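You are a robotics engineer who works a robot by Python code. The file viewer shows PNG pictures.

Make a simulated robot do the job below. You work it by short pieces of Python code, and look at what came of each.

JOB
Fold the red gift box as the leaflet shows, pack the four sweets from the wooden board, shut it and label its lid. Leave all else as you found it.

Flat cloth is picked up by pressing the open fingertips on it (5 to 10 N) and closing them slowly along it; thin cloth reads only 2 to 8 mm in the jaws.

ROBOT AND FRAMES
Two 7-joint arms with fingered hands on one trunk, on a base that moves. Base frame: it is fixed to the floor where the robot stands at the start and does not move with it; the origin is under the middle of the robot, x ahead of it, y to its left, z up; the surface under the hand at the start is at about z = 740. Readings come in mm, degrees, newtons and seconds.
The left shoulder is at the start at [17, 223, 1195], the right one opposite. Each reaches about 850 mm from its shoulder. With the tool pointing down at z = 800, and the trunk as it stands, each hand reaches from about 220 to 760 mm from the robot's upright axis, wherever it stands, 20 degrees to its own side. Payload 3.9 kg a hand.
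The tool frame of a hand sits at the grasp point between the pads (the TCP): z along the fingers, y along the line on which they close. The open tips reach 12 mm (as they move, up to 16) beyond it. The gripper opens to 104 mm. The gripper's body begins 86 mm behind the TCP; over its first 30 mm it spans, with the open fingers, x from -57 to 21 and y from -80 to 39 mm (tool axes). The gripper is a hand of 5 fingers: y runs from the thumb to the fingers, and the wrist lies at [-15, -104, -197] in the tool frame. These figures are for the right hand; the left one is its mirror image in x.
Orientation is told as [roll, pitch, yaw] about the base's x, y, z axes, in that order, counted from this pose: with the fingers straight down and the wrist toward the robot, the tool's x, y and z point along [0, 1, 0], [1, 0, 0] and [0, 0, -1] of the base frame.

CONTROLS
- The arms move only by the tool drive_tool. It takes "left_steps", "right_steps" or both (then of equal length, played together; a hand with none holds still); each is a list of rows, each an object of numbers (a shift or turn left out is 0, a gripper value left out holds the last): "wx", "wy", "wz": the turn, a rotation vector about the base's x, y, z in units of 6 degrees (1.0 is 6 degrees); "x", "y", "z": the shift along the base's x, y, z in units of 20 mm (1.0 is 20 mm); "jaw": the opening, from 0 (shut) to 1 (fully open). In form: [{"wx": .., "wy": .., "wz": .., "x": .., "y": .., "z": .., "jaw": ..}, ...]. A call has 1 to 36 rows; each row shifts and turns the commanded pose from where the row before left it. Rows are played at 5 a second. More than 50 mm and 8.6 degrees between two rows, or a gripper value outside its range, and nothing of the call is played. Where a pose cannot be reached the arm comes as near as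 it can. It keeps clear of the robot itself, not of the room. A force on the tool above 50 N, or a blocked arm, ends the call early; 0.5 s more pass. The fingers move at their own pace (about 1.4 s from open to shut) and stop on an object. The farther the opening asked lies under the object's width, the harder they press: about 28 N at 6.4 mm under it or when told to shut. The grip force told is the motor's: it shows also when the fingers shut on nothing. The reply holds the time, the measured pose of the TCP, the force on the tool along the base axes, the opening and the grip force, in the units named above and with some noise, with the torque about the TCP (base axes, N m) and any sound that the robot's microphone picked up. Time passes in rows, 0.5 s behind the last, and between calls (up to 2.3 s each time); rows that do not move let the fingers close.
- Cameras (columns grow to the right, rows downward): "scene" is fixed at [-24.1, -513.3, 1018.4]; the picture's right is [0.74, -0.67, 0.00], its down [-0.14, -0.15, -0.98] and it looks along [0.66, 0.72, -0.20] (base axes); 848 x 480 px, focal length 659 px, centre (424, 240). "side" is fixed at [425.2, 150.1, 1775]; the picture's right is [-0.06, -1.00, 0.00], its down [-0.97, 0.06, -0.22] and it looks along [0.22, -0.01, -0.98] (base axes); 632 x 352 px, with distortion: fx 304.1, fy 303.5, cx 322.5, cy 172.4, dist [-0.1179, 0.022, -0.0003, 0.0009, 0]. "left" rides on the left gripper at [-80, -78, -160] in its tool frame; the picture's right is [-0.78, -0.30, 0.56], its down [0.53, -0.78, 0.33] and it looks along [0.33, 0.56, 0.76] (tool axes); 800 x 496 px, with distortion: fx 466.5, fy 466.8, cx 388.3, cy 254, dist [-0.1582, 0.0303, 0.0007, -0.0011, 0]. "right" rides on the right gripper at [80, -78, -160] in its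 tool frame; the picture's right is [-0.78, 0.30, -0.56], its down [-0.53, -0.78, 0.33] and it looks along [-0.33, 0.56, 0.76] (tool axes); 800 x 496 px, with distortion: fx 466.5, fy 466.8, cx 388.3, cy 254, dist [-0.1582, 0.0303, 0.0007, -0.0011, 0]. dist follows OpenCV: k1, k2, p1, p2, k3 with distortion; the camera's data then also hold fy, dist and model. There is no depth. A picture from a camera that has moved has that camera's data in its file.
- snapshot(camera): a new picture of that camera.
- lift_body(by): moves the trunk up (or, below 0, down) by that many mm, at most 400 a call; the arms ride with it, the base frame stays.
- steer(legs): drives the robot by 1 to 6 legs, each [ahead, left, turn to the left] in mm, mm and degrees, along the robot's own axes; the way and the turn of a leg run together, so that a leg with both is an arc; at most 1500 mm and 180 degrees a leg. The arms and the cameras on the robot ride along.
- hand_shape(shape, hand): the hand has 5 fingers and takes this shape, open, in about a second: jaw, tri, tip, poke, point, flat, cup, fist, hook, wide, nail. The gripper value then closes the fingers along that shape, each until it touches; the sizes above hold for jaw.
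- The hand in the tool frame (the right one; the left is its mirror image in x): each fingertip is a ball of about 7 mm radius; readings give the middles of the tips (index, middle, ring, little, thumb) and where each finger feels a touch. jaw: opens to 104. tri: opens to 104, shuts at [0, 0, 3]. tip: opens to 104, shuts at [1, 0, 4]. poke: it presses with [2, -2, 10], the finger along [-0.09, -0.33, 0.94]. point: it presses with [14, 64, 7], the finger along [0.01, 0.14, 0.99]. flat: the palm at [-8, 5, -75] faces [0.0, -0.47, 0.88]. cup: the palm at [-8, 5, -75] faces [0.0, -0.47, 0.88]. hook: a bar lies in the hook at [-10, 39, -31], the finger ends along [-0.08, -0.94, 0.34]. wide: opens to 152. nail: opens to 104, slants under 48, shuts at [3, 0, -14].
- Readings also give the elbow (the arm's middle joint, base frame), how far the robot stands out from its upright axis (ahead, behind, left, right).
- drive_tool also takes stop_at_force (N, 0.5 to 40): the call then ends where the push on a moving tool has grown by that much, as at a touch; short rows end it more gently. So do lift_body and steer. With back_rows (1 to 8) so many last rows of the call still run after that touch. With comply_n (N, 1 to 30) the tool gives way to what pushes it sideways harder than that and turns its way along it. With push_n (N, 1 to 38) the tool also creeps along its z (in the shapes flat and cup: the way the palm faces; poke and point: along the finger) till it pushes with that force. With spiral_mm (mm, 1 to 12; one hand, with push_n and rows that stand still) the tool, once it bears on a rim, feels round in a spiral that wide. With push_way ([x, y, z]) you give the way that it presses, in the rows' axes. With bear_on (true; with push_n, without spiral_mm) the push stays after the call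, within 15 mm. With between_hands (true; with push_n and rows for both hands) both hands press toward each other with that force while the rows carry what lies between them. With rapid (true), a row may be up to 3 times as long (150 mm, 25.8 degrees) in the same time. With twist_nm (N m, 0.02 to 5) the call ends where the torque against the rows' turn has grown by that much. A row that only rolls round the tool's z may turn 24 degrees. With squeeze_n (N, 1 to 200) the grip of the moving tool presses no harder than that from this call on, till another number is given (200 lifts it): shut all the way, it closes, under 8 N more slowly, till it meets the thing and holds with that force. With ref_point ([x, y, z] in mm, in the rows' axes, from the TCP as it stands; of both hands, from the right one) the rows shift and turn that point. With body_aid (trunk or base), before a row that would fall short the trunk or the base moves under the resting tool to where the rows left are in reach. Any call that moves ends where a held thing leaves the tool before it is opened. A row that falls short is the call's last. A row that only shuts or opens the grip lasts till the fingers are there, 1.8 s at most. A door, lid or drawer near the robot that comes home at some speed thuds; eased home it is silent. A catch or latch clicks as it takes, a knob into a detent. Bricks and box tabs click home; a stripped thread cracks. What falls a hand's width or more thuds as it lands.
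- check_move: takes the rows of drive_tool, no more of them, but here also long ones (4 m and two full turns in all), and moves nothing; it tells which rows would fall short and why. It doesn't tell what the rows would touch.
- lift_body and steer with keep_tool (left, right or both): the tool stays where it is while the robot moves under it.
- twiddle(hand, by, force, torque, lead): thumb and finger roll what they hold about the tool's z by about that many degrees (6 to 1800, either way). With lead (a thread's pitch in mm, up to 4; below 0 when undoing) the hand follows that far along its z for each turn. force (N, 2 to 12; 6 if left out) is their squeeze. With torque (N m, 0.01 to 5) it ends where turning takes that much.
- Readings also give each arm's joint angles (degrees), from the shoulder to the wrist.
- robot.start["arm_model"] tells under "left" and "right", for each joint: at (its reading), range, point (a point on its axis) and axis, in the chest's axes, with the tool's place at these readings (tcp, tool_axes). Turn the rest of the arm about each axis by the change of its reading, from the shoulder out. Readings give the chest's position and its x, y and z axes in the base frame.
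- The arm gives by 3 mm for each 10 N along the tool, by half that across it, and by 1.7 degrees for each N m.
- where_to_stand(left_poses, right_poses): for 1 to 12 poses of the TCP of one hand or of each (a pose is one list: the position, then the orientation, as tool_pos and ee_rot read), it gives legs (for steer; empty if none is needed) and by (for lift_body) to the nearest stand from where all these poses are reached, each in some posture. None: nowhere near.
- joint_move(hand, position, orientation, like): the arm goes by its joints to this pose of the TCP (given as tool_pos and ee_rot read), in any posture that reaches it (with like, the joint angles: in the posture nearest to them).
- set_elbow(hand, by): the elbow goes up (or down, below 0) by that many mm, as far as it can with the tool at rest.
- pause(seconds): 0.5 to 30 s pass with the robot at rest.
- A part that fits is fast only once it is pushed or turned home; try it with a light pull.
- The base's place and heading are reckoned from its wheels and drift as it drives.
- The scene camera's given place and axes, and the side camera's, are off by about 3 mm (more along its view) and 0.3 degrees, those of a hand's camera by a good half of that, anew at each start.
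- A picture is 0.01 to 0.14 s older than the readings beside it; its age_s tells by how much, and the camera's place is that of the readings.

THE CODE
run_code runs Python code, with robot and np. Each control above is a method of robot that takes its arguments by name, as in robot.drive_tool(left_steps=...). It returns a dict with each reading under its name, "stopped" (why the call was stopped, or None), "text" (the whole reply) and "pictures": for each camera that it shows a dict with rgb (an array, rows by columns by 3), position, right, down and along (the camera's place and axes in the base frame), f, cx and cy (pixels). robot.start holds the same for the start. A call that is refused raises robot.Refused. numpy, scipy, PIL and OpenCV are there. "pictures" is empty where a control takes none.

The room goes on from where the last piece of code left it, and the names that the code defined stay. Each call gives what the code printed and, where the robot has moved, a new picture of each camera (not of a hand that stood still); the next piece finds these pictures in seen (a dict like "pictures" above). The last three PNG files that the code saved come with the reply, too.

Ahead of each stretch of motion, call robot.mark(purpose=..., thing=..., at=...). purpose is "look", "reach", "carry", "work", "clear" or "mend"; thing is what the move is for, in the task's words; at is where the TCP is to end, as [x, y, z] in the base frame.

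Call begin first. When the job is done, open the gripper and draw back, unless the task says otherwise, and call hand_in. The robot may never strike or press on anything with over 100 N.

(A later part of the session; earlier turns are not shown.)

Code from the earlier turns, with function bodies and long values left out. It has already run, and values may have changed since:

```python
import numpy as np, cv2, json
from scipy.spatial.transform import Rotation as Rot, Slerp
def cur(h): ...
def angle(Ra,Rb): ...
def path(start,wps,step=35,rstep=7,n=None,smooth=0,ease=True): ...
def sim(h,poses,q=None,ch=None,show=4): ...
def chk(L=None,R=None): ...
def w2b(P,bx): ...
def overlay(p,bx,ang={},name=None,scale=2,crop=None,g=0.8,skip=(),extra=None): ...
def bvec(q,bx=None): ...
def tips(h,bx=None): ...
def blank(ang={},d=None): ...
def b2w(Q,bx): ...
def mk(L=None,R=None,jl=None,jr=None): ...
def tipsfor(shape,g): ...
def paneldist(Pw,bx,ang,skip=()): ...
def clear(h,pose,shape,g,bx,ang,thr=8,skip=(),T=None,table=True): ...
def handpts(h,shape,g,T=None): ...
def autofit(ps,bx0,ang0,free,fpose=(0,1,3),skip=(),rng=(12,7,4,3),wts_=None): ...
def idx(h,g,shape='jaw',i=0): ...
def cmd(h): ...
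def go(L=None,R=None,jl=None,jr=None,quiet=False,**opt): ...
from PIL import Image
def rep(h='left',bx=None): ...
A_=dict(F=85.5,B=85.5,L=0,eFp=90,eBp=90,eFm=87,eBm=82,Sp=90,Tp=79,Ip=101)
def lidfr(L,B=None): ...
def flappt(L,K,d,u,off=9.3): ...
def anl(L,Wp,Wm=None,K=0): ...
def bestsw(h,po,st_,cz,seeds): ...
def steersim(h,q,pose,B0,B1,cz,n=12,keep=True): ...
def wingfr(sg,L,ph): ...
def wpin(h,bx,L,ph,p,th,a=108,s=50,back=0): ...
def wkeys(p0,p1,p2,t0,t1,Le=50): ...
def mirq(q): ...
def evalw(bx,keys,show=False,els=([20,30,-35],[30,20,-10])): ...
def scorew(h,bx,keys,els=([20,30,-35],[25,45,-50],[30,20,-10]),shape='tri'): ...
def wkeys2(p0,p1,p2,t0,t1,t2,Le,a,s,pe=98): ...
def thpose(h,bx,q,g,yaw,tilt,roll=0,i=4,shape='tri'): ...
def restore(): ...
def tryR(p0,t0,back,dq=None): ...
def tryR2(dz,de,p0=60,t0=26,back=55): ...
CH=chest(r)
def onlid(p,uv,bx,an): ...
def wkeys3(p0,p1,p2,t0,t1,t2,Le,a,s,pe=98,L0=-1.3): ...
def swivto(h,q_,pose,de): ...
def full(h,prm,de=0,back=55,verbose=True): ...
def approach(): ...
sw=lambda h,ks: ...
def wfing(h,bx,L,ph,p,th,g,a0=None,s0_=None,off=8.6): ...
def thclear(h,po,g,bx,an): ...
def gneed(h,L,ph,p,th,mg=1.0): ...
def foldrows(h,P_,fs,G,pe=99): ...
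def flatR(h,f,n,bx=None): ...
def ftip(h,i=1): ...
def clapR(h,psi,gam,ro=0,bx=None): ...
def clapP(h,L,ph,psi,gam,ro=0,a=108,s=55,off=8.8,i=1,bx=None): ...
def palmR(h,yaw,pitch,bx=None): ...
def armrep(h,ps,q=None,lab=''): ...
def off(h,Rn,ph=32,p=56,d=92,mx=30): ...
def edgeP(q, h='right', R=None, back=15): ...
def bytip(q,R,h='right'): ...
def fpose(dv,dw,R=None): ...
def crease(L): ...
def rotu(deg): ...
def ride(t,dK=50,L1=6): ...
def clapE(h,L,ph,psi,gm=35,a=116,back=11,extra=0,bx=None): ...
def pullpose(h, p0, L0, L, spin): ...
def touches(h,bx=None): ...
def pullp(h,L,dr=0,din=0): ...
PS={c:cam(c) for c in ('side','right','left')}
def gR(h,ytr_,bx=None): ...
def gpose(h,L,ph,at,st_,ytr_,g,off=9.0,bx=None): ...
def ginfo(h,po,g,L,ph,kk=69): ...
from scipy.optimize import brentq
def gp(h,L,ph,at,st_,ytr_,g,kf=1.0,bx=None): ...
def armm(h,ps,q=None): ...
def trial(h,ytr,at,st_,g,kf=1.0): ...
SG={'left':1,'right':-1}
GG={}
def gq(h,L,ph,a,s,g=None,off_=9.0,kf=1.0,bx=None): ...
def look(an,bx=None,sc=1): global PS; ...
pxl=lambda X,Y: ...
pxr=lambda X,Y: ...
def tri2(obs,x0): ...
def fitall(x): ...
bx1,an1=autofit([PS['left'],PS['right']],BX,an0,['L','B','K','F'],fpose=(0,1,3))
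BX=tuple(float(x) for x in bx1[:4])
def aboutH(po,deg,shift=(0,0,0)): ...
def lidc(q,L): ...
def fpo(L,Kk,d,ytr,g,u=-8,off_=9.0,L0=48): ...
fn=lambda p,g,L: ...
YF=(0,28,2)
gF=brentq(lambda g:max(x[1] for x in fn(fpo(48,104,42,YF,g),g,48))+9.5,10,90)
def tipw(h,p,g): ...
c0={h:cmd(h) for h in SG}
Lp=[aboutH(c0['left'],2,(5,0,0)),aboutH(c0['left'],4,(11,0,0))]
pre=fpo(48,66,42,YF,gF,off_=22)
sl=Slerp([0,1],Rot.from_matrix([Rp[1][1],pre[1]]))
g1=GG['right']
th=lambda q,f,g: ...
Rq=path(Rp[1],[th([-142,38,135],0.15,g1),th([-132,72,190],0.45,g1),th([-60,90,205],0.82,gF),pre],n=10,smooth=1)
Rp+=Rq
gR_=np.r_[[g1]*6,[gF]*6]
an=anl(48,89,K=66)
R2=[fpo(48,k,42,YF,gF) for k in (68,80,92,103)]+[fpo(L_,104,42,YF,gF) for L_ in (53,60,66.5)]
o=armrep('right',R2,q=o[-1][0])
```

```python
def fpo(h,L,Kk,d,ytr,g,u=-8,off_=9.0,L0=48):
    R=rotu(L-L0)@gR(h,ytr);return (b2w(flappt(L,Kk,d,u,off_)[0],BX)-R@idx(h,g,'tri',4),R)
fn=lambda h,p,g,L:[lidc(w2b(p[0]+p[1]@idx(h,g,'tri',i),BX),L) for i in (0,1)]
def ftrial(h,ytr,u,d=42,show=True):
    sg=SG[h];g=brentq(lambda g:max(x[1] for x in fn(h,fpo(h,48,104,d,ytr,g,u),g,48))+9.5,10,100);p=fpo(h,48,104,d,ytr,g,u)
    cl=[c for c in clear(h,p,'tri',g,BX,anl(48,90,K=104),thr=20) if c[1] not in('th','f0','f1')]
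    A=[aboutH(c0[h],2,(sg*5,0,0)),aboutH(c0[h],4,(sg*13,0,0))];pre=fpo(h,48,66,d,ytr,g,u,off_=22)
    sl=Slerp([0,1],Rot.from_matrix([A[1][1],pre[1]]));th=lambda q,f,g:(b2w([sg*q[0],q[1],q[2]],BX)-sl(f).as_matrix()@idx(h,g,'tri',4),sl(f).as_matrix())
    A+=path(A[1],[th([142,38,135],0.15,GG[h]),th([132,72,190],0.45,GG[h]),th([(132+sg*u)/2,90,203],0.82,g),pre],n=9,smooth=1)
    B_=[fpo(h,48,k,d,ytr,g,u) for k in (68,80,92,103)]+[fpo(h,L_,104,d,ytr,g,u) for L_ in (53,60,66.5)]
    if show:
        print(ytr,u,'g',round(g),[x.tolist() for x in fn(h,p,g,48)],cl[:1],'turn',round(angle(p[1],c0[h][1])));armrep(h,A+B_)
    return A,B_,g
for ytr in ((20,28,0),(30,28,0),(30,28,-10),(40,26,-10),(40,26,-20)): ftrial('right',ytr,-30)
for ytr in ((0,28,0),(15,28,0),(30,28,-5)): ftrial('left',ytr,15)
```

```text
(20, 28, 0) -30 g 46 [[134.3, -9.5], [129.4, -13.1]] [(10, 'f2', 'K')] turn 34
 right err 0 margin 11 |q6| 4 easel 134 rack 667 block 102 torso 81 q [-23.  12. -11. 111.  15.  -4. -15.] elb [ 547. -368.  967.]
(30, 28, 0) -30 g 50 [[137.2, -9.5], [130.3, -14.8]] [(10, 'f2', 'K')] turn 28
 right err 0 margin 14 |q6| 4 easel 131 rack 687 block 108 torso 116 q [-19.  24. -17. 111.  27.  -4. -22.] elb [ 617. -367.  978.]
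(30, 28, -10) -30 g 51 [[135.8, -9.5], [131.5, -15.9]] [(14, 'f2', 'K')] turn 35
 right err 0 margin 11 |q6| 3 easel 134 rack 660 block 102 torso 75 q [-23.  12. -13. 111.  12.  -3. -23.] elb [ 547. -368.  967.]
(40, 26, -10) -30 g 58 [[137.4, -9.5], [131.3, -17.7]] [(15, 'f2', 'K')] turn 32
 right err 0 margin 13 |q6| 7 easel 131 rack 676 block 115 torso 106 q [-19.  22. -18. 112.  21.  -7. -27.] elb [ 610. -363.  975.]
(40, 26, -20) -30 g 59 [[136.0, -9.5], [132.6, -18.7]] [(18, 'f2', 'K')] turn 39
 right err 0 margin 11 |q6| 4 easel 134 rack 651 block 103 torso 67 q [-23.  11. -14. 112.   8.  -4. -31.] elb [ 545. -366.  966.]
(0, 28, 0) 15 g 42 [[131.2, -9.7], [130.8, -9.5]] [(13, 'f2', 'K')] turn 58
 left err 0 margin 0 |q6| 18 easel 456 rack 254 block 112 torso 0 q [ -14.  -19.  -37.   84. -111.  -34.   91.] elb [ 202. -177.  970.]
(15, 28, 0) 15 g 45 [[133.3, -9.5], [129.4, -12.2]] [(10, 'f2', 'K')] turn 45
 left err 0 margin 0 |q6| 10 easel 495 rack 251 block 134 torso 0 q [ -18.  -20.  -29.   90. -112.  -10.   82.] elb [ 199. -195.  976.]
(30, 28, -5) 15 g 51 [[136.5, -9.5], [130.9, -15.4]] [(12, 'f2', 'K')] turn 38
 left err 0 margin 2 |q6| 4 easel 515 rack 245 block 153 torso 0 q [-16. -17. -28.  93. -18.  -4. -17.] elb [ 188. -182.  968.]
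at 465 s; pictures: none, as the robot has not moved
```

```python
for ytr in ((30,28,0),(36,27,2)):
    RA,RB,gF=ftrial('right',ytr,-32)
    o=sim('right',RA+RB,ch=CH,show=0);print([x[0][4:].round().astype(int).tolist() for x in o])
YF=(36,27,2);gR_=np.r_[[GG['right']]*5,[gF]*6];an=anl(48,89,K=66)
for p,g in zip(RA,gR_): print(tipw('right',p,g),clear('right',p,'tri',g,BX,an,thr=12))
print([clear('right',p,'tri',gF,BX,anl(L_,90,K=k),thr=12) for p,(L_,k) in zip(RB,[(48,68),(48,80),(48,92),(48,103),(53,104),(60,104),(66.5,104)])])
print('step',np.round([np.linalg.norm(b[0]-a[0]) for a,b in zip([c0['right']]+RA+RB,RA+RB)]))
print(robot.check_move(**mk(Lp,RA+RB))['text'][:300])
```

```text
(30, 28, 0) -32 g 50 [[137.2, -9.5], [130.3, -14.8]] [(10, 'f2', 'K')] turn 28
 right err 0 margin 14 |q6| 4 easel 131 rack 689 block 109 torso 118 q [-19.  24. -17. 111.  28.  -4. -22.] elb [ 619. -367.  979.]
[[118, -52, -92], [120, -54, -96], [119, -52, -92], [116, -46, -86], [111, -39, -76], [103, -30, -63], [81, -19, -36], [54, -32, -16], [40, -41, -10], [32, -46, -8], [27, -48, -7], [27, -46, -8], [27, -44, -9], [28, -43, -10], [28, -42, -10], [28, -32, -14], [28, -18, -19], [28, -4, -22]]
(36, 27, 2) -32 g 54 [[138.6, -9.5], [130.1, -15.5]] [(11, 'f2', 'K')] turn 26
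 right err 0 margin 17 |q6| 4 easel 128 rack 702 block 119 torso 145 q [-15.  33. -23. 111.  39.  -4. -26.] elb [ 671. -356.  996.]
[[118, -52, -92], [120, -54, -96], [119, -52, -92], [117, -47, -86], [112, -41, -76], [105, -34, -65], [91, -24, -45], [64, -28, -19], [50, -38, -11], [42, -43, -8], [37, -46, -7], [38, -43, -8], [38, -42, -9], [39, -41, -10], [39, -40, -11], [38, -31, -15], [39, -18, -21], [39, -4, -26]]
[[-90, -13, 150], [-101, -25, 147], [-119, 13, 100]] [(-2, 'th', 'Wm'), (5, 'f0', 'L'), (11, 'f1', 'L')]
[[-98, -11, 147], [-109, -23, 145], [-127, 14, 97]] [(1, 'f0', 'L'), (6, 'th', 'Wm'), (8, 'f1', 'L'), (8, 'f1', 'Wm'), (9, 'f0', 'Wm'), (10, 'th', 'Sm'), (10, 'th', 'Tm')]
[[-103, -2, 161], [-114, -15, 159], [-133, 23, 111]] [(6, 'f0', 'L'), (9, 'f0', 'Wm'), (11, 'th', 'Wm')]
[[-107, 9, 180], [-118, -3, 177], [-138, 36, 132]] []
[[-105, 22, 201], [-117, 10, 199], [-138, 51, 156]] []
[[-95, 32, 222], [-107, 20, 220], [-132, 66, 175]] []
[[-77, 40, 233], [-90, 29, 231], [-116, 78, 191]] []
[[-53, 45, 235], [-66, 34, 234], [-93, 85, 197]] []
[[-27, 46, 229], [-40, 35, 228], [-69, 89, 195]] []
[[-5, 44, 219], [-18, 34, 218], [-47, 89, 187]] []
[[11, 43, 211], [-3, 33, 210], [-32, 88, 180]] []
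[[(0, 'th', 'K'), (11, 'f0', 'K'), (11, 'f0', 'L')], [(0, 'th', 'K'), (4, 'f0', 'K'), (4, 'f0', 'L'), (10, 'f1', 'L'), (11, 'f1', 'K')], [(0, 'th', 'K'), (2, 'f0', 'L'), (4, 'f0', 'K'), (8, 'f1', 'L')], [(0, 'th', 'K'), (1, 'f0', 'L'), (7, 'f1', 'L'), (9, 'f0', 'K'), (11, 'f2', 'K'), (11, 'f2', 'L')], [(0, 'th', 'K'), (1, 'f0', 'L'), (7, 'f1', 'L'), (10, 'f0', 'K'), (11, 'f2', 'K'), (11, 'f2', 'L')], [(0, 'th', 'K'), (1, 'f0', 'L'), (7, 'f1', 'L'), (10, 'f0', 'K'), (11, 'f2', 'K'), (11, 'f2', 'L')], [(0, 'th', 'K'), (1, 'f0', 'L'), (7, 'f1', 'L'), (10, 'f0', 'K'), (10, 'th', 'F'), (11, 'f2', 'K'), (11, 'f2', 'L')]]
step [ 6.  9. 17. 24. 27. 25. 24. 25. 26. 23. 17. 14.  9.  9.  8. 13. 18. 17.]
every row is in reach
left fingertips at the last pose, as now bent (base frame): [[525.0, 252.0, 894.0], [521.0, 270.0, 892.0], [449.0, 270.0, 888.0], [440.0, 279.0, 891.0], [490.0, 248.0, 839.0]]
right fingertips at the last pose, as now bent (base frame): [[576.0, 169.0, 877.0], [593.0, 172.0, 87
at 465 s; pictures: scene, side
```

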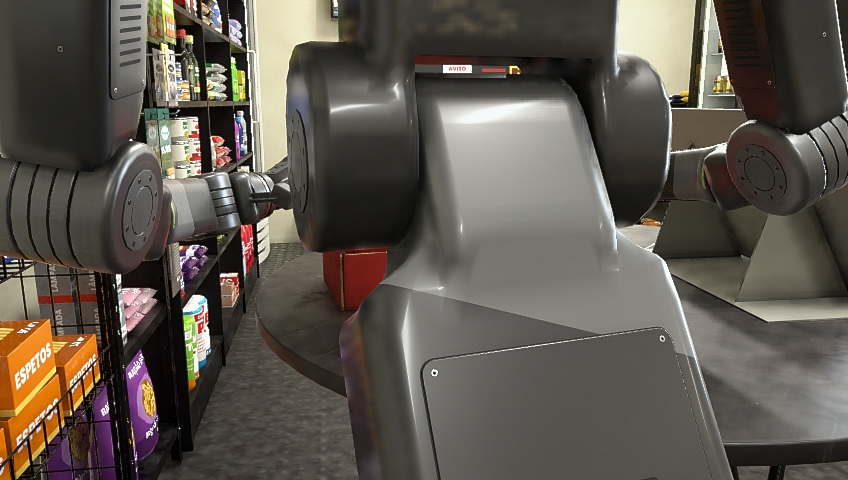

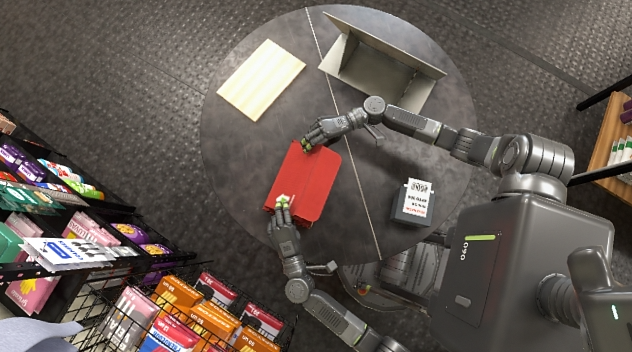

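```python
YF=(36,26,0);RA,RB,gF=ftrial('right',YF,-32);gR_=np.r_[[GG['right']]*5,[gF]*6]
Lp=[aboutH(c0['left'],2.5,(5,0,0)),aboutH(c0['left'],4.5,(11,0,0))]
robot.mark(purpose='reach',thing='front flap of the gift box',at=RA[-1][0].round().tolist())
r=go(Lp,RA,None,gR_/104)
rep('left');rep('right')
look(anl(48,89,K=66))
```

```text
(36, 26, 0) -32 g 55 [[137.1, -9.5], [129.1, -15.7]] [(11, 'f2', 'K')] turn 27
 right err 0 margin 16 |q6| 7 easel 129 rack 696 block 120 torso 135 q [-16.  30. -20. 112.  33.  -7. -23.] elb [ 653. -358.  988.]
t 469.0 stopped None
  left [502.8, 254.2, 868.3] [-10.1, -58.1, 21.3] F [0.9, 0.8, 2.0] gap 49.4 gf 0.0 q [6.0, 6.0, -17.0, 77.0, 116.0, -43.0, -104.0]
  right [592.9, 147.2, 938.1] [0.1, -26.4, 101.4] F [0.0, -0.7, 0.3] gap 54.1 gf 0.1 q [-7.0, 29.0, -13.0, 127.0, 34.0, -47.0, -6.0]
  > left_touch: [[-11.4, 27.5, 3.9], -, -, -, -]
  > left joints allow a turn about the tool's z of: [310.0, -100.0]
  > right joints allow a turn about the tool's z of: [40.0, -280.0]
  > stops so far: 2, the hardest at 54 N
left F [-0.48 -1.1   2.  ] M [ 0.04 -0.01  0.03] tcp [112.9   2.9 126.1]
right F [-0.29  0.64  0.3 ] M [0.07 0.04 0.  ] tcp [-13.8  62.3 195.9]
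 y [ 32.   31.2  -8.1  -7.5 -31.5] tips [[93.5, -4.2, 152.2], [104.4, -18.3, 149.7], [169.8, 12.7, 145.5], [181.5, 7.5, 149.0], [122.0, 13.3, 97.6]]
 touch [[-11.4, 27.5, 3.9], None, None, None, None]
left F [-0.48 -1.1   2.  ] M [ 0.04 -0.01  0.03] tcp [112.9   2.9 126.1]
right F [-0.29  0.64  0.3 ] M [0.07 0.04 0.  ] tcp [-13.8  62.3 195.9]
 y [ 34.4  33.8  -8.1  -8.5 -35.2] tips [[12.7, 40.8, 206.7], [-0.7, 32.5, 207.8], [-51.9, 73.6, 241.3], [-63.6, 69.6, 247.9], [-31.8, 86.3, 177.1]]
 touch None
at 469 s; pictures: scene, right, left, side, a.png, b.png
```

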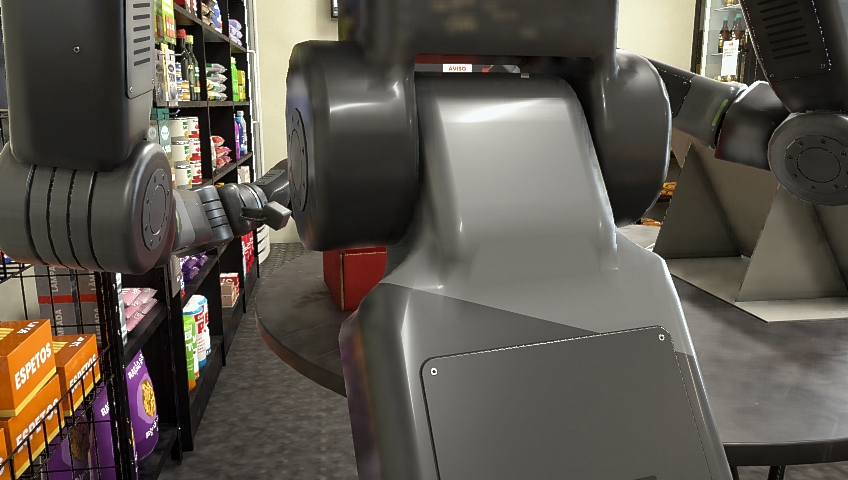

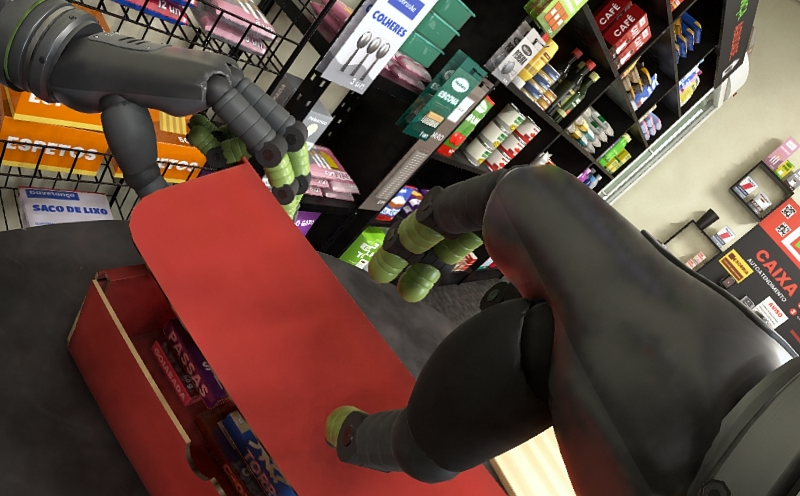

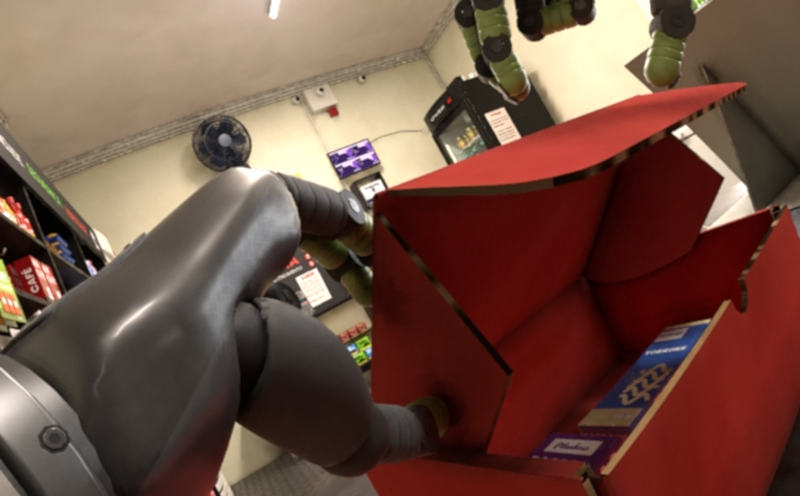

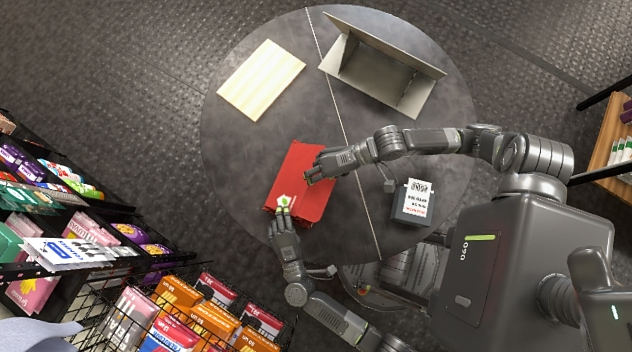

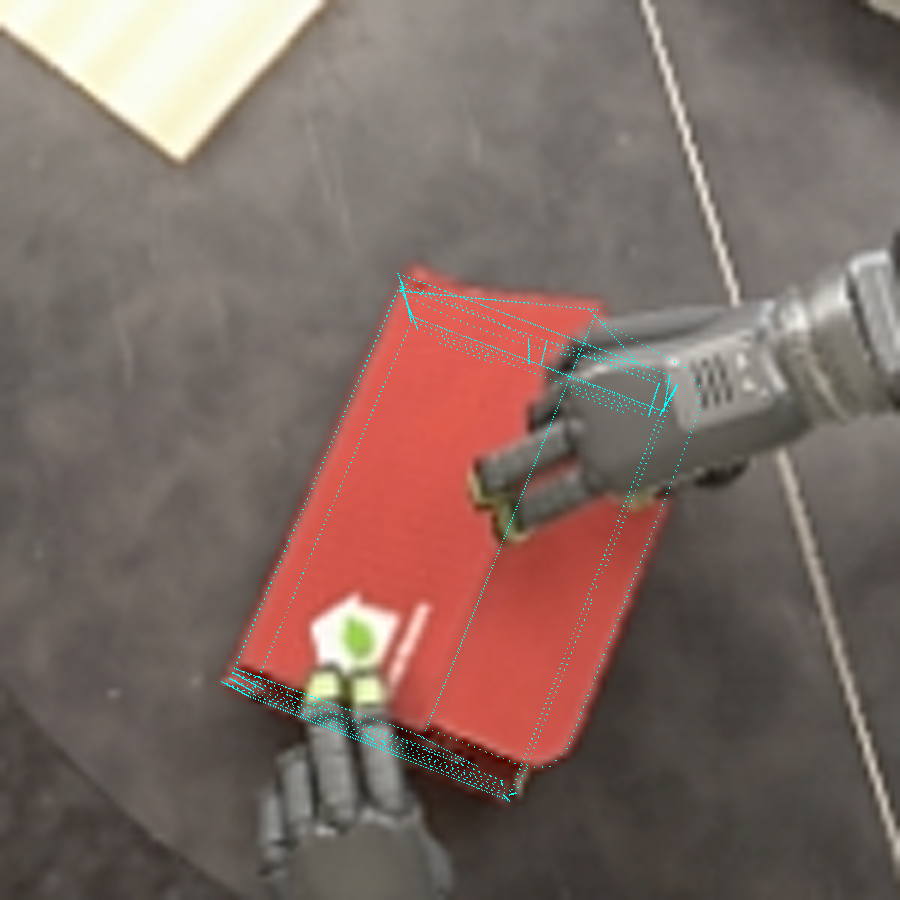

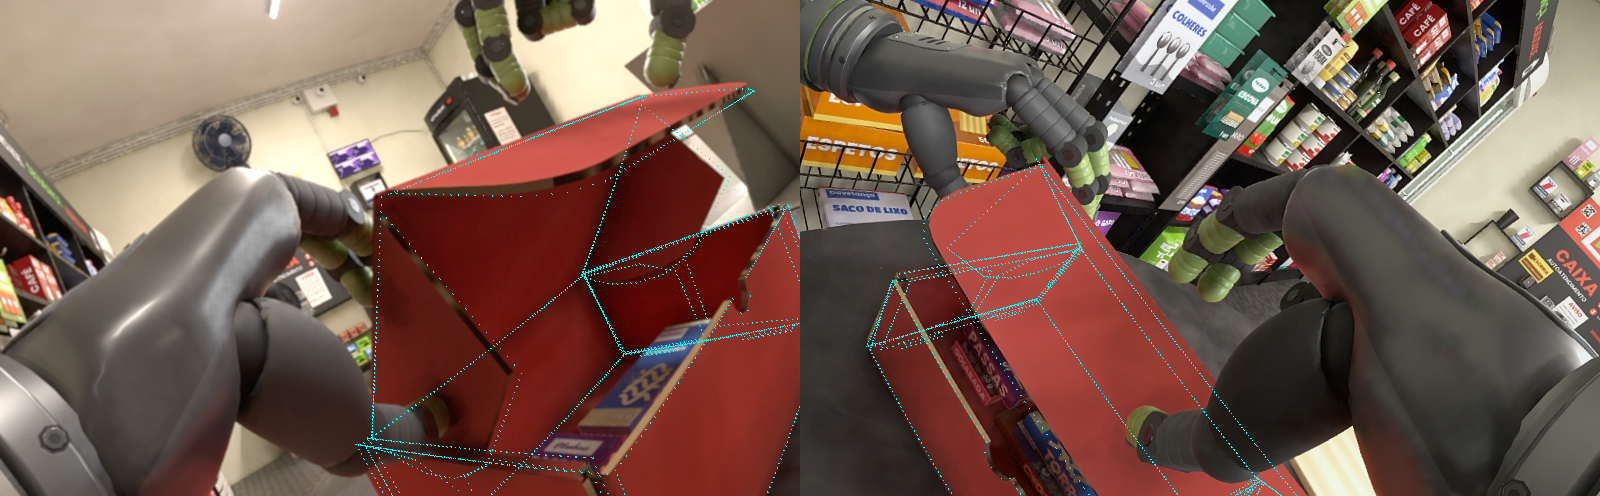

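```python
RB=[fpo('right',47.5,k,42,YF,gF,-32) for k in (70,82,94,103)]+[fpo('right',L_,104,42,YF,gF,-32) for L_ in (52,57)]
cl_=cmd('left');LB=[cl_]*4+[(cl_[0]+bvec([8,-2,3]),cl_[1]),(cl_[0]+bvec([22,-3,6]),cl_[1])]
robot.mark(purpose='work',thing='front flap of the gift box',at=RB[-1][0].round().tolist())
r=go(LB,RB)
rep('right')
look(anl(57,89,K=104))
```

```text
t 471.5 stopped None
  left [485.0, 265.2, 875.1] [-10.0, -58.1, 21.2] F [0.7, -0.1, 0.1] gap 49.2 gf 0.1 q [7.0, 8.0, -15.0, 77.0, 117.0, -44.0, -103.0]
  right [596.3, 151.6, 886.3] [-6.3, -32.6, 103.8] F [0.2, -0.9, 2.0] gap 56.0 gf 0.0 q [-12.0, 28.0, -16.0, 118.0, 32.0, -27.0, -15.0]
  > right_touch: [[11.5, 30.1, 7.0], -, -, -, [-6.4, -38.5, 11.4]]
  > left joints allow a turn about the tool's z of: [320.0, -90.0]
  > right joints allow a turn about the tool's z of: [30.0, -280.0]
  > stops so far: 2, the hardest at 54 N
left F [-0.68 -0.2   0.1 ] M [-0.03  0.03  0.02] tcp [133.6   0.4 132.9]
right F [-0.56  0.73  2.  ] M [ 0.06 -0.04 -0.07] tcp [-15.   56.9 144.1]
 y [ 34.6  33.8  -8.1  -8.5 -34.8] tips [[11.4, 37.5, 158.9], [-2.2, 28.9, 160.0], [-52.4, 75.1, 187.8], [-64.1, 72.3, 195.0], [-32.2, 77.7, 121.7]]
 touch [[11.5, 30.1, 7.0], None, None, None, [-6.4, -38.5, 11.4]]
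at 472 s; pictures: scene, right, left, side, a.png, b.png
```

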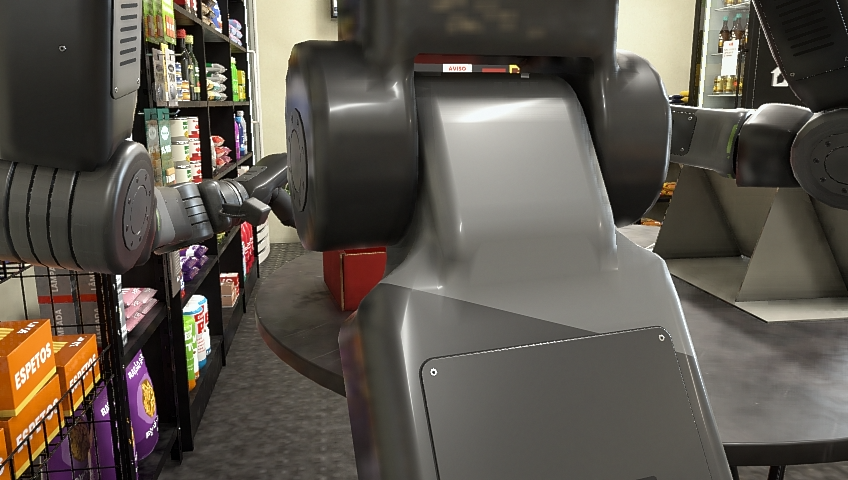

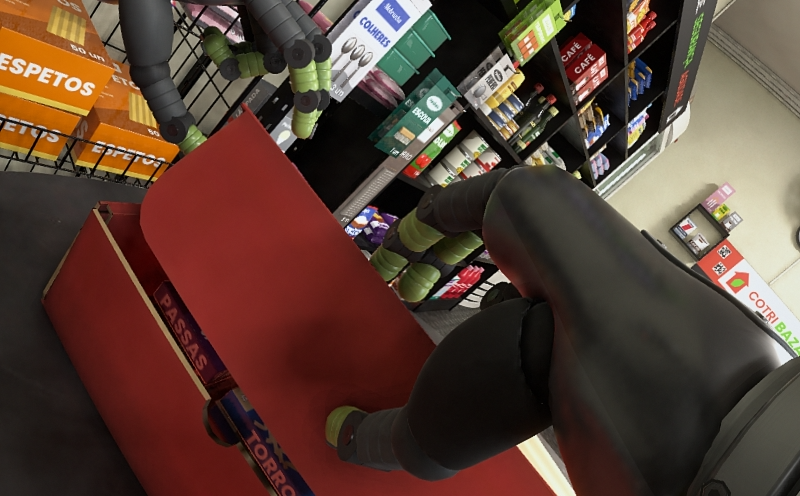

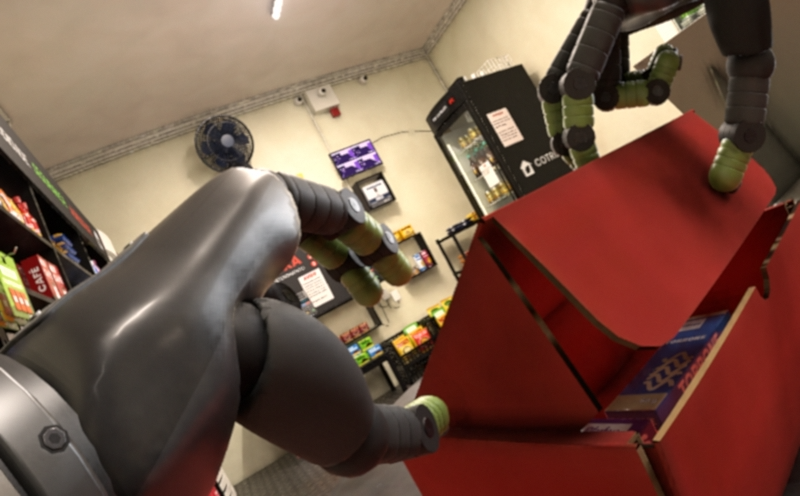

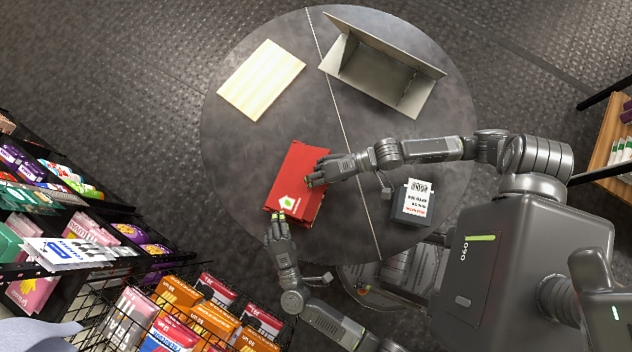

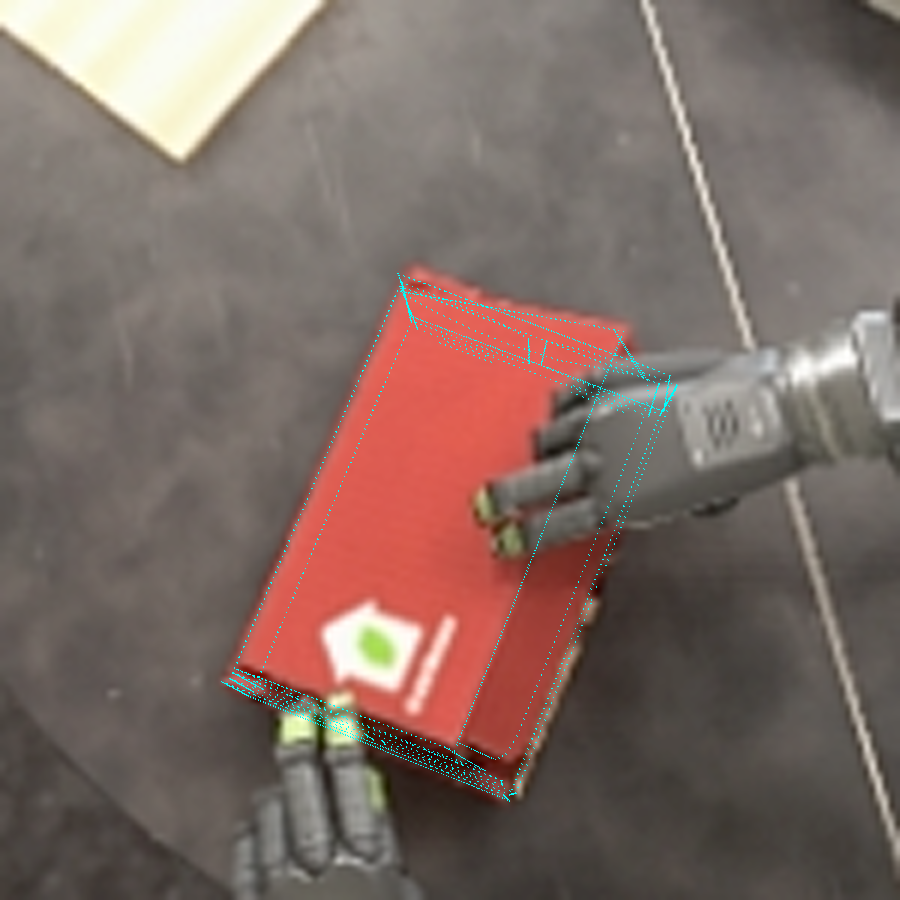

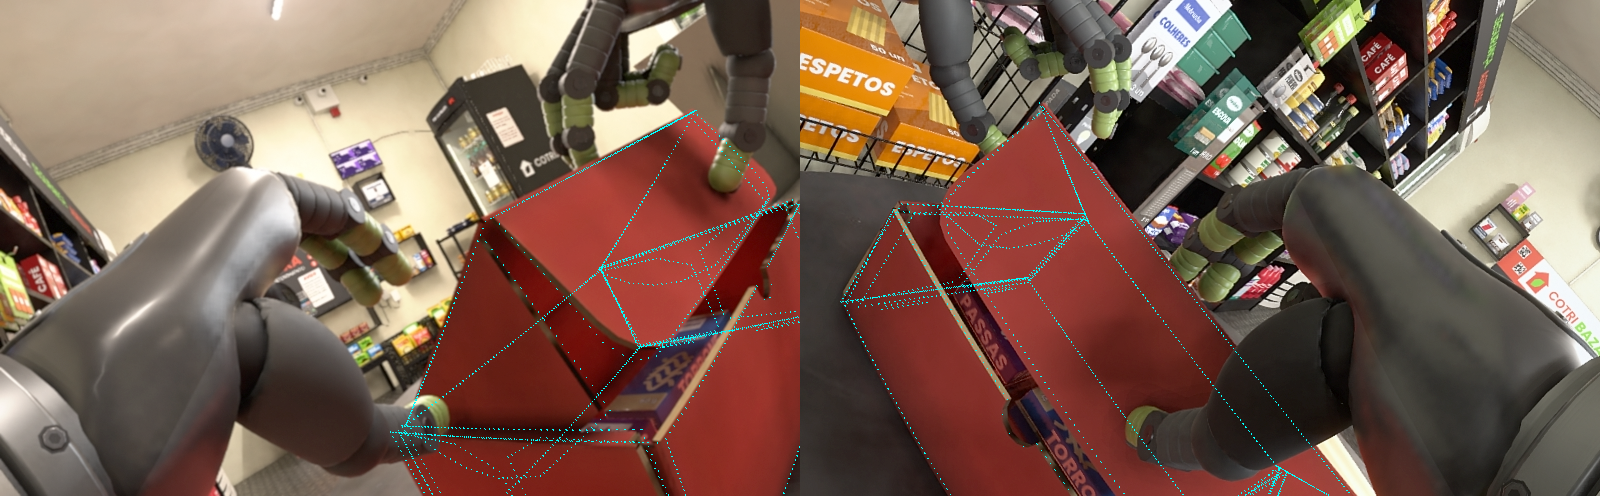

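```python
bx2,an2=autofit([PS['left'],PS['right']],BX,anl(57,89,K=102),['L','B','K','F'],fpose=(0,1,3))
print(np.round(np.array(bx2[:4])-BX,1))
pl=blank(an2)[0];print(pl['K'].round(1)[3:5],pl['F'].round(1),pl['L'].round(1)[:1])
Image.fromarray(overlay(PS['left'],bx2[:4],an2,scale=3,crop=(400,90,800,496))).save('a.png')
Image.fromarray(overlay(PS['right'],bx2[:4],an2,scale=3,crop=(20,90,420,496))).save('b.png')
```

```text
pose [ 605.6  208.   742.2 -115.1    0.     0. ] {'L': 58.7, 'B': 89.4, 'K': 97.4, 'F': 85.5} sd [0.4 0.4 0.2 0.5 0.4 0.9 0.5] n [90, 94] med 0.42
[-0.9 -1.6  0.  -0.3]
[[101.7  78.5 100. ]
 [ 90.7  80.6  95.4]] [[-117.8   78.8    0. ]
 [ 117.8   78.8    0. ]
 [ 117.8   84.9   77.8]
 [  11.    84.9   77.8]
 [   8.    84.3   69.9]
 [   0.    84.    66.9]
 [  -8.    84.3   69.9]
 [ -11.    84.9   77.8]
 [-117.8   84.9   77.8]] [[-112.   -79.6   78. ]]
at 472 s; pictures: a.png, b.png
```

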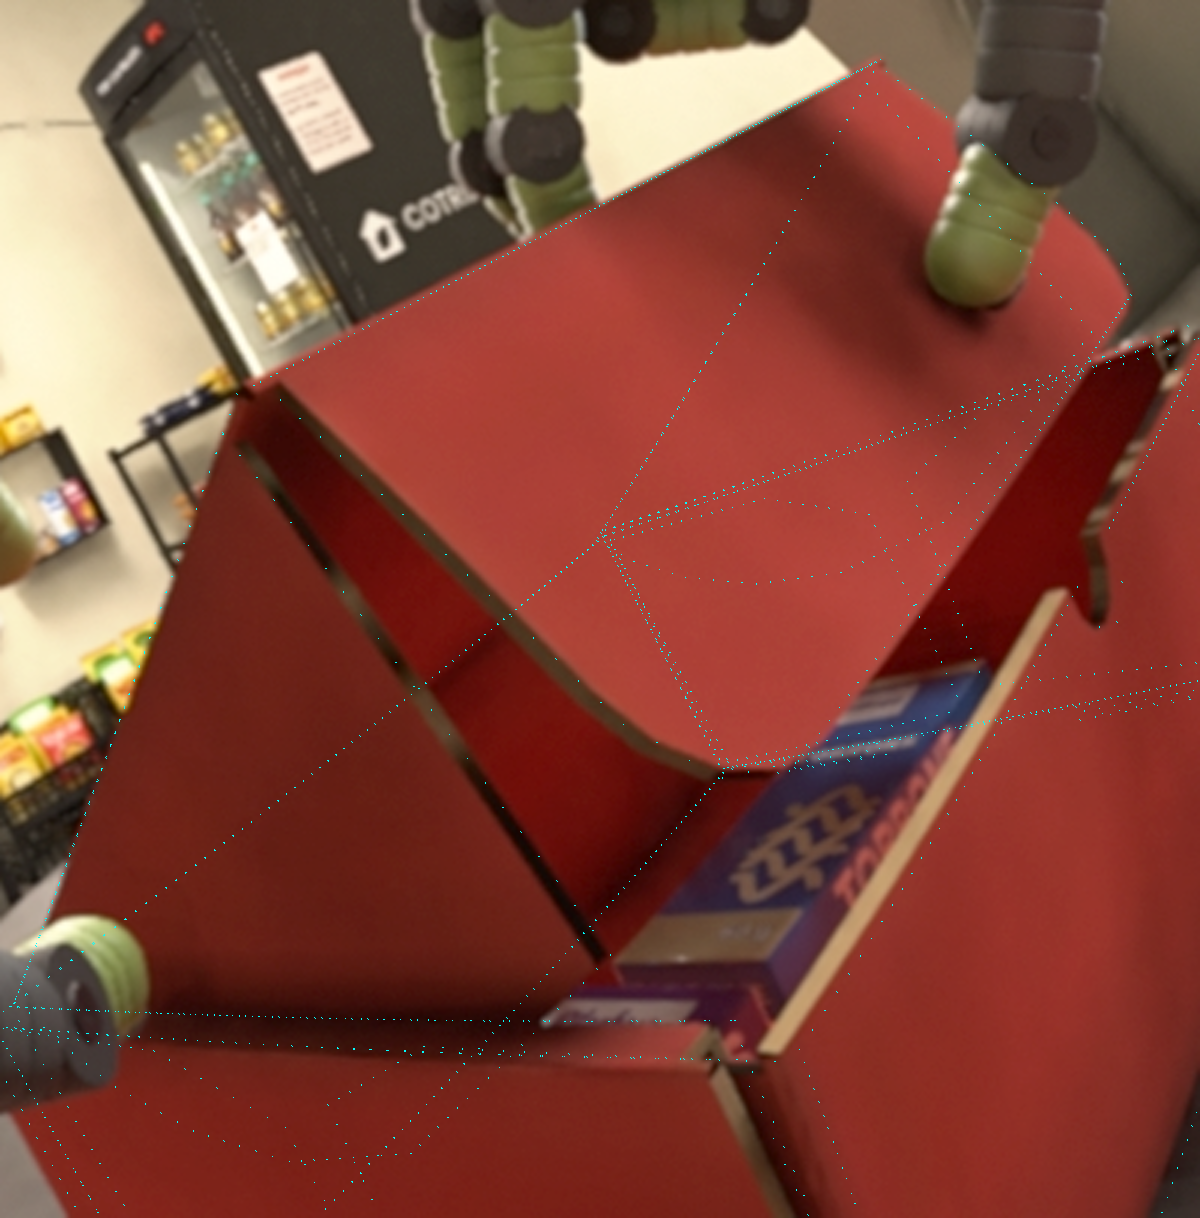

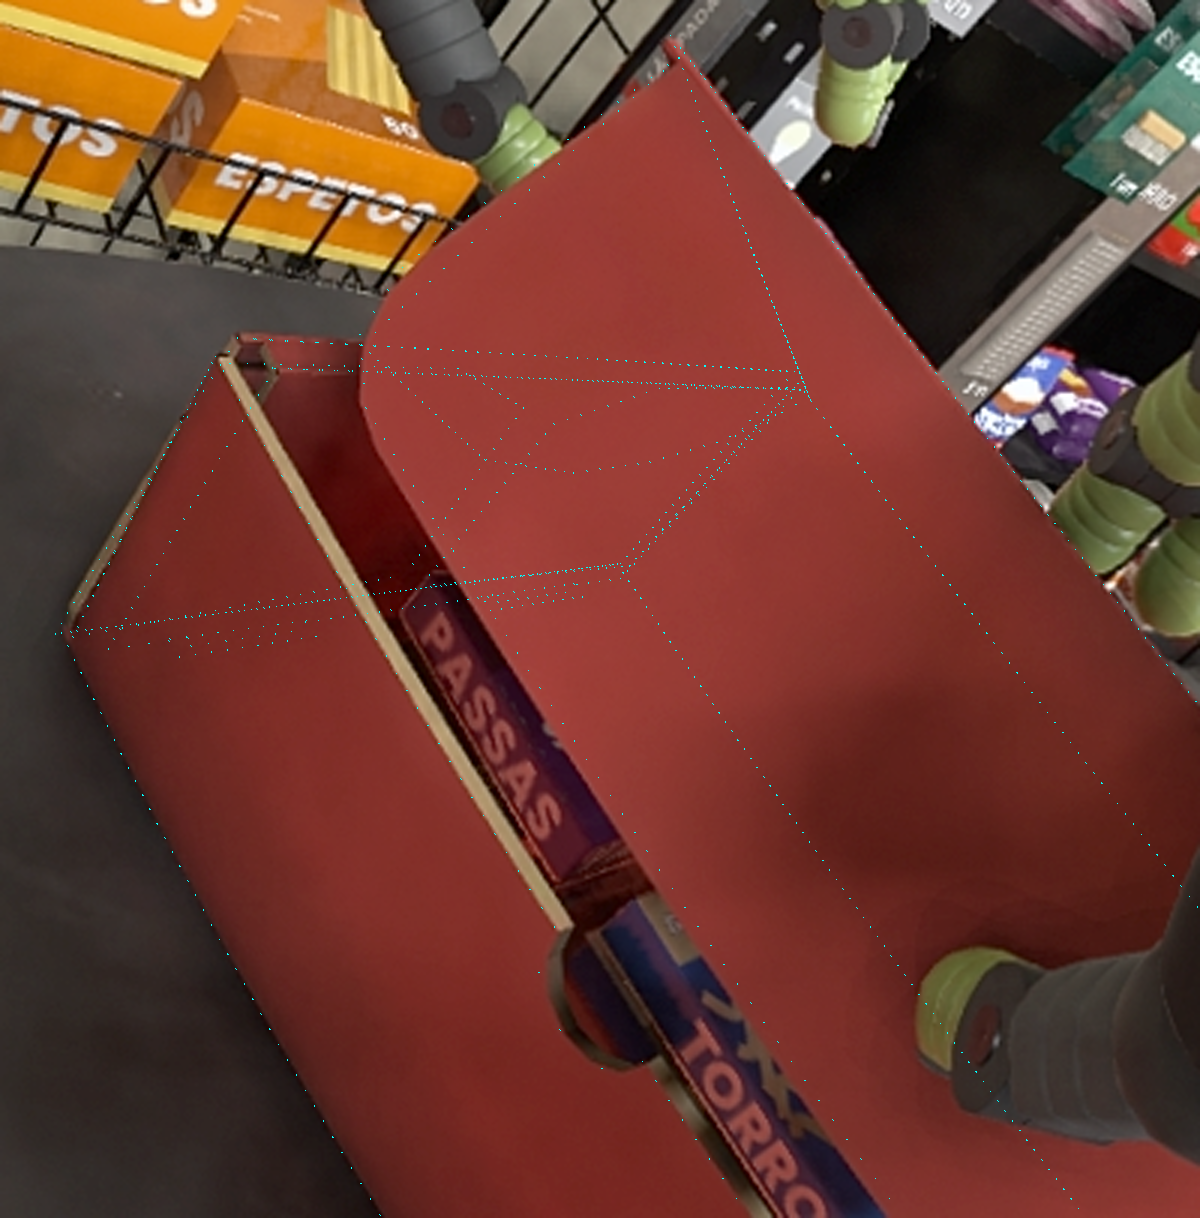

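```python
BX=tuple(float(x) for x in bx2[:4]);U=bvec([1,0,0],BX);V=bvec([0,1,0],BX);A_['B']=89.4
cr_=cur('right');cc=cmd('right');print(w2b(cc[0],BX)-w2b(cr_[0],BX))
H_,e_,n_=lidfr(58.7);p1=(cc[0]+bvec(-4.8*e_),cc[1])
RC=[aboutH(p1,1.0),aboutH(p1,5.5),aboutH(p1,10.5)]
print([tipw('right',p,gF) for p in RC],clear('right',RC[-1],'tri',gF,BX,anl(69,90,K=103),thr=12))
robot.mark(purpose='work',thing='front flap of the gift box',at=RC[-1][0].round().tolist())
r=go(None,RC)
rep('right')
look(anl(69,89,K=103))
```

```text
[0. 0. 0.]
[[[10, 32, 155], [-3, 22, 156], [-33, 73, 118]], [[10, 38, 146], [-3, 28, 148], [-33, 76, 106]], [[10, 44, 135], [-3, 34, 138], [-33, 78, 92]]] [(-1, 'f0', 'L'), (-1, 'th', 'K'), (6, 'f1', 'L'), (8, 'th', 'F'), (9, 'f2', 'K'), (9, 'f2', 'L'), (11, 'f0', 'K')]
t 472.6 stopped None
  right [596.0, 148.1, 858.4] [-14.7, -40.5, 108.9] F [-0.5, -2.3, 3.3] gap 54.5 gf 0.1 q [-15.0, 30.0, -21.0, 110.0, 31.0, -6.0, -22.0]
  > right_touch: [[9.5, 30.0, 5.6], -, -, -, [-6.0, -38.3, 11.2]]
  > right joints allow a turn about the tool's z of: [40.0, -100.0]
  > stops so far: 2, the hardest at 54 N
left F [ 0.13 -0.05  0.6 ] M [-0.03  0.02  0.  ] tcp [133.6  -0.5 133. ]
right F [-0.52  2.3   3.3 ] M [0.06 0.03 0.01] tcp [-16.6  58.3 116.2]
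 y [ 33.6  33.8  -8.1  -8.5 -34.6] tips [[8.0, 41.0, 133.3], [-3.6, 33.7, 136.9], [-54.3, 83.8, 155.8], [-66.0, 82.3, 163.4], [-34.2, 75.8, 91.9]]
 touch [[9.5, 30.0, 5.6], None, None, None, [-6.0, -38.3, 11.2]]
at 473 s; pictures: scene, right, side, a.png, b.png
```

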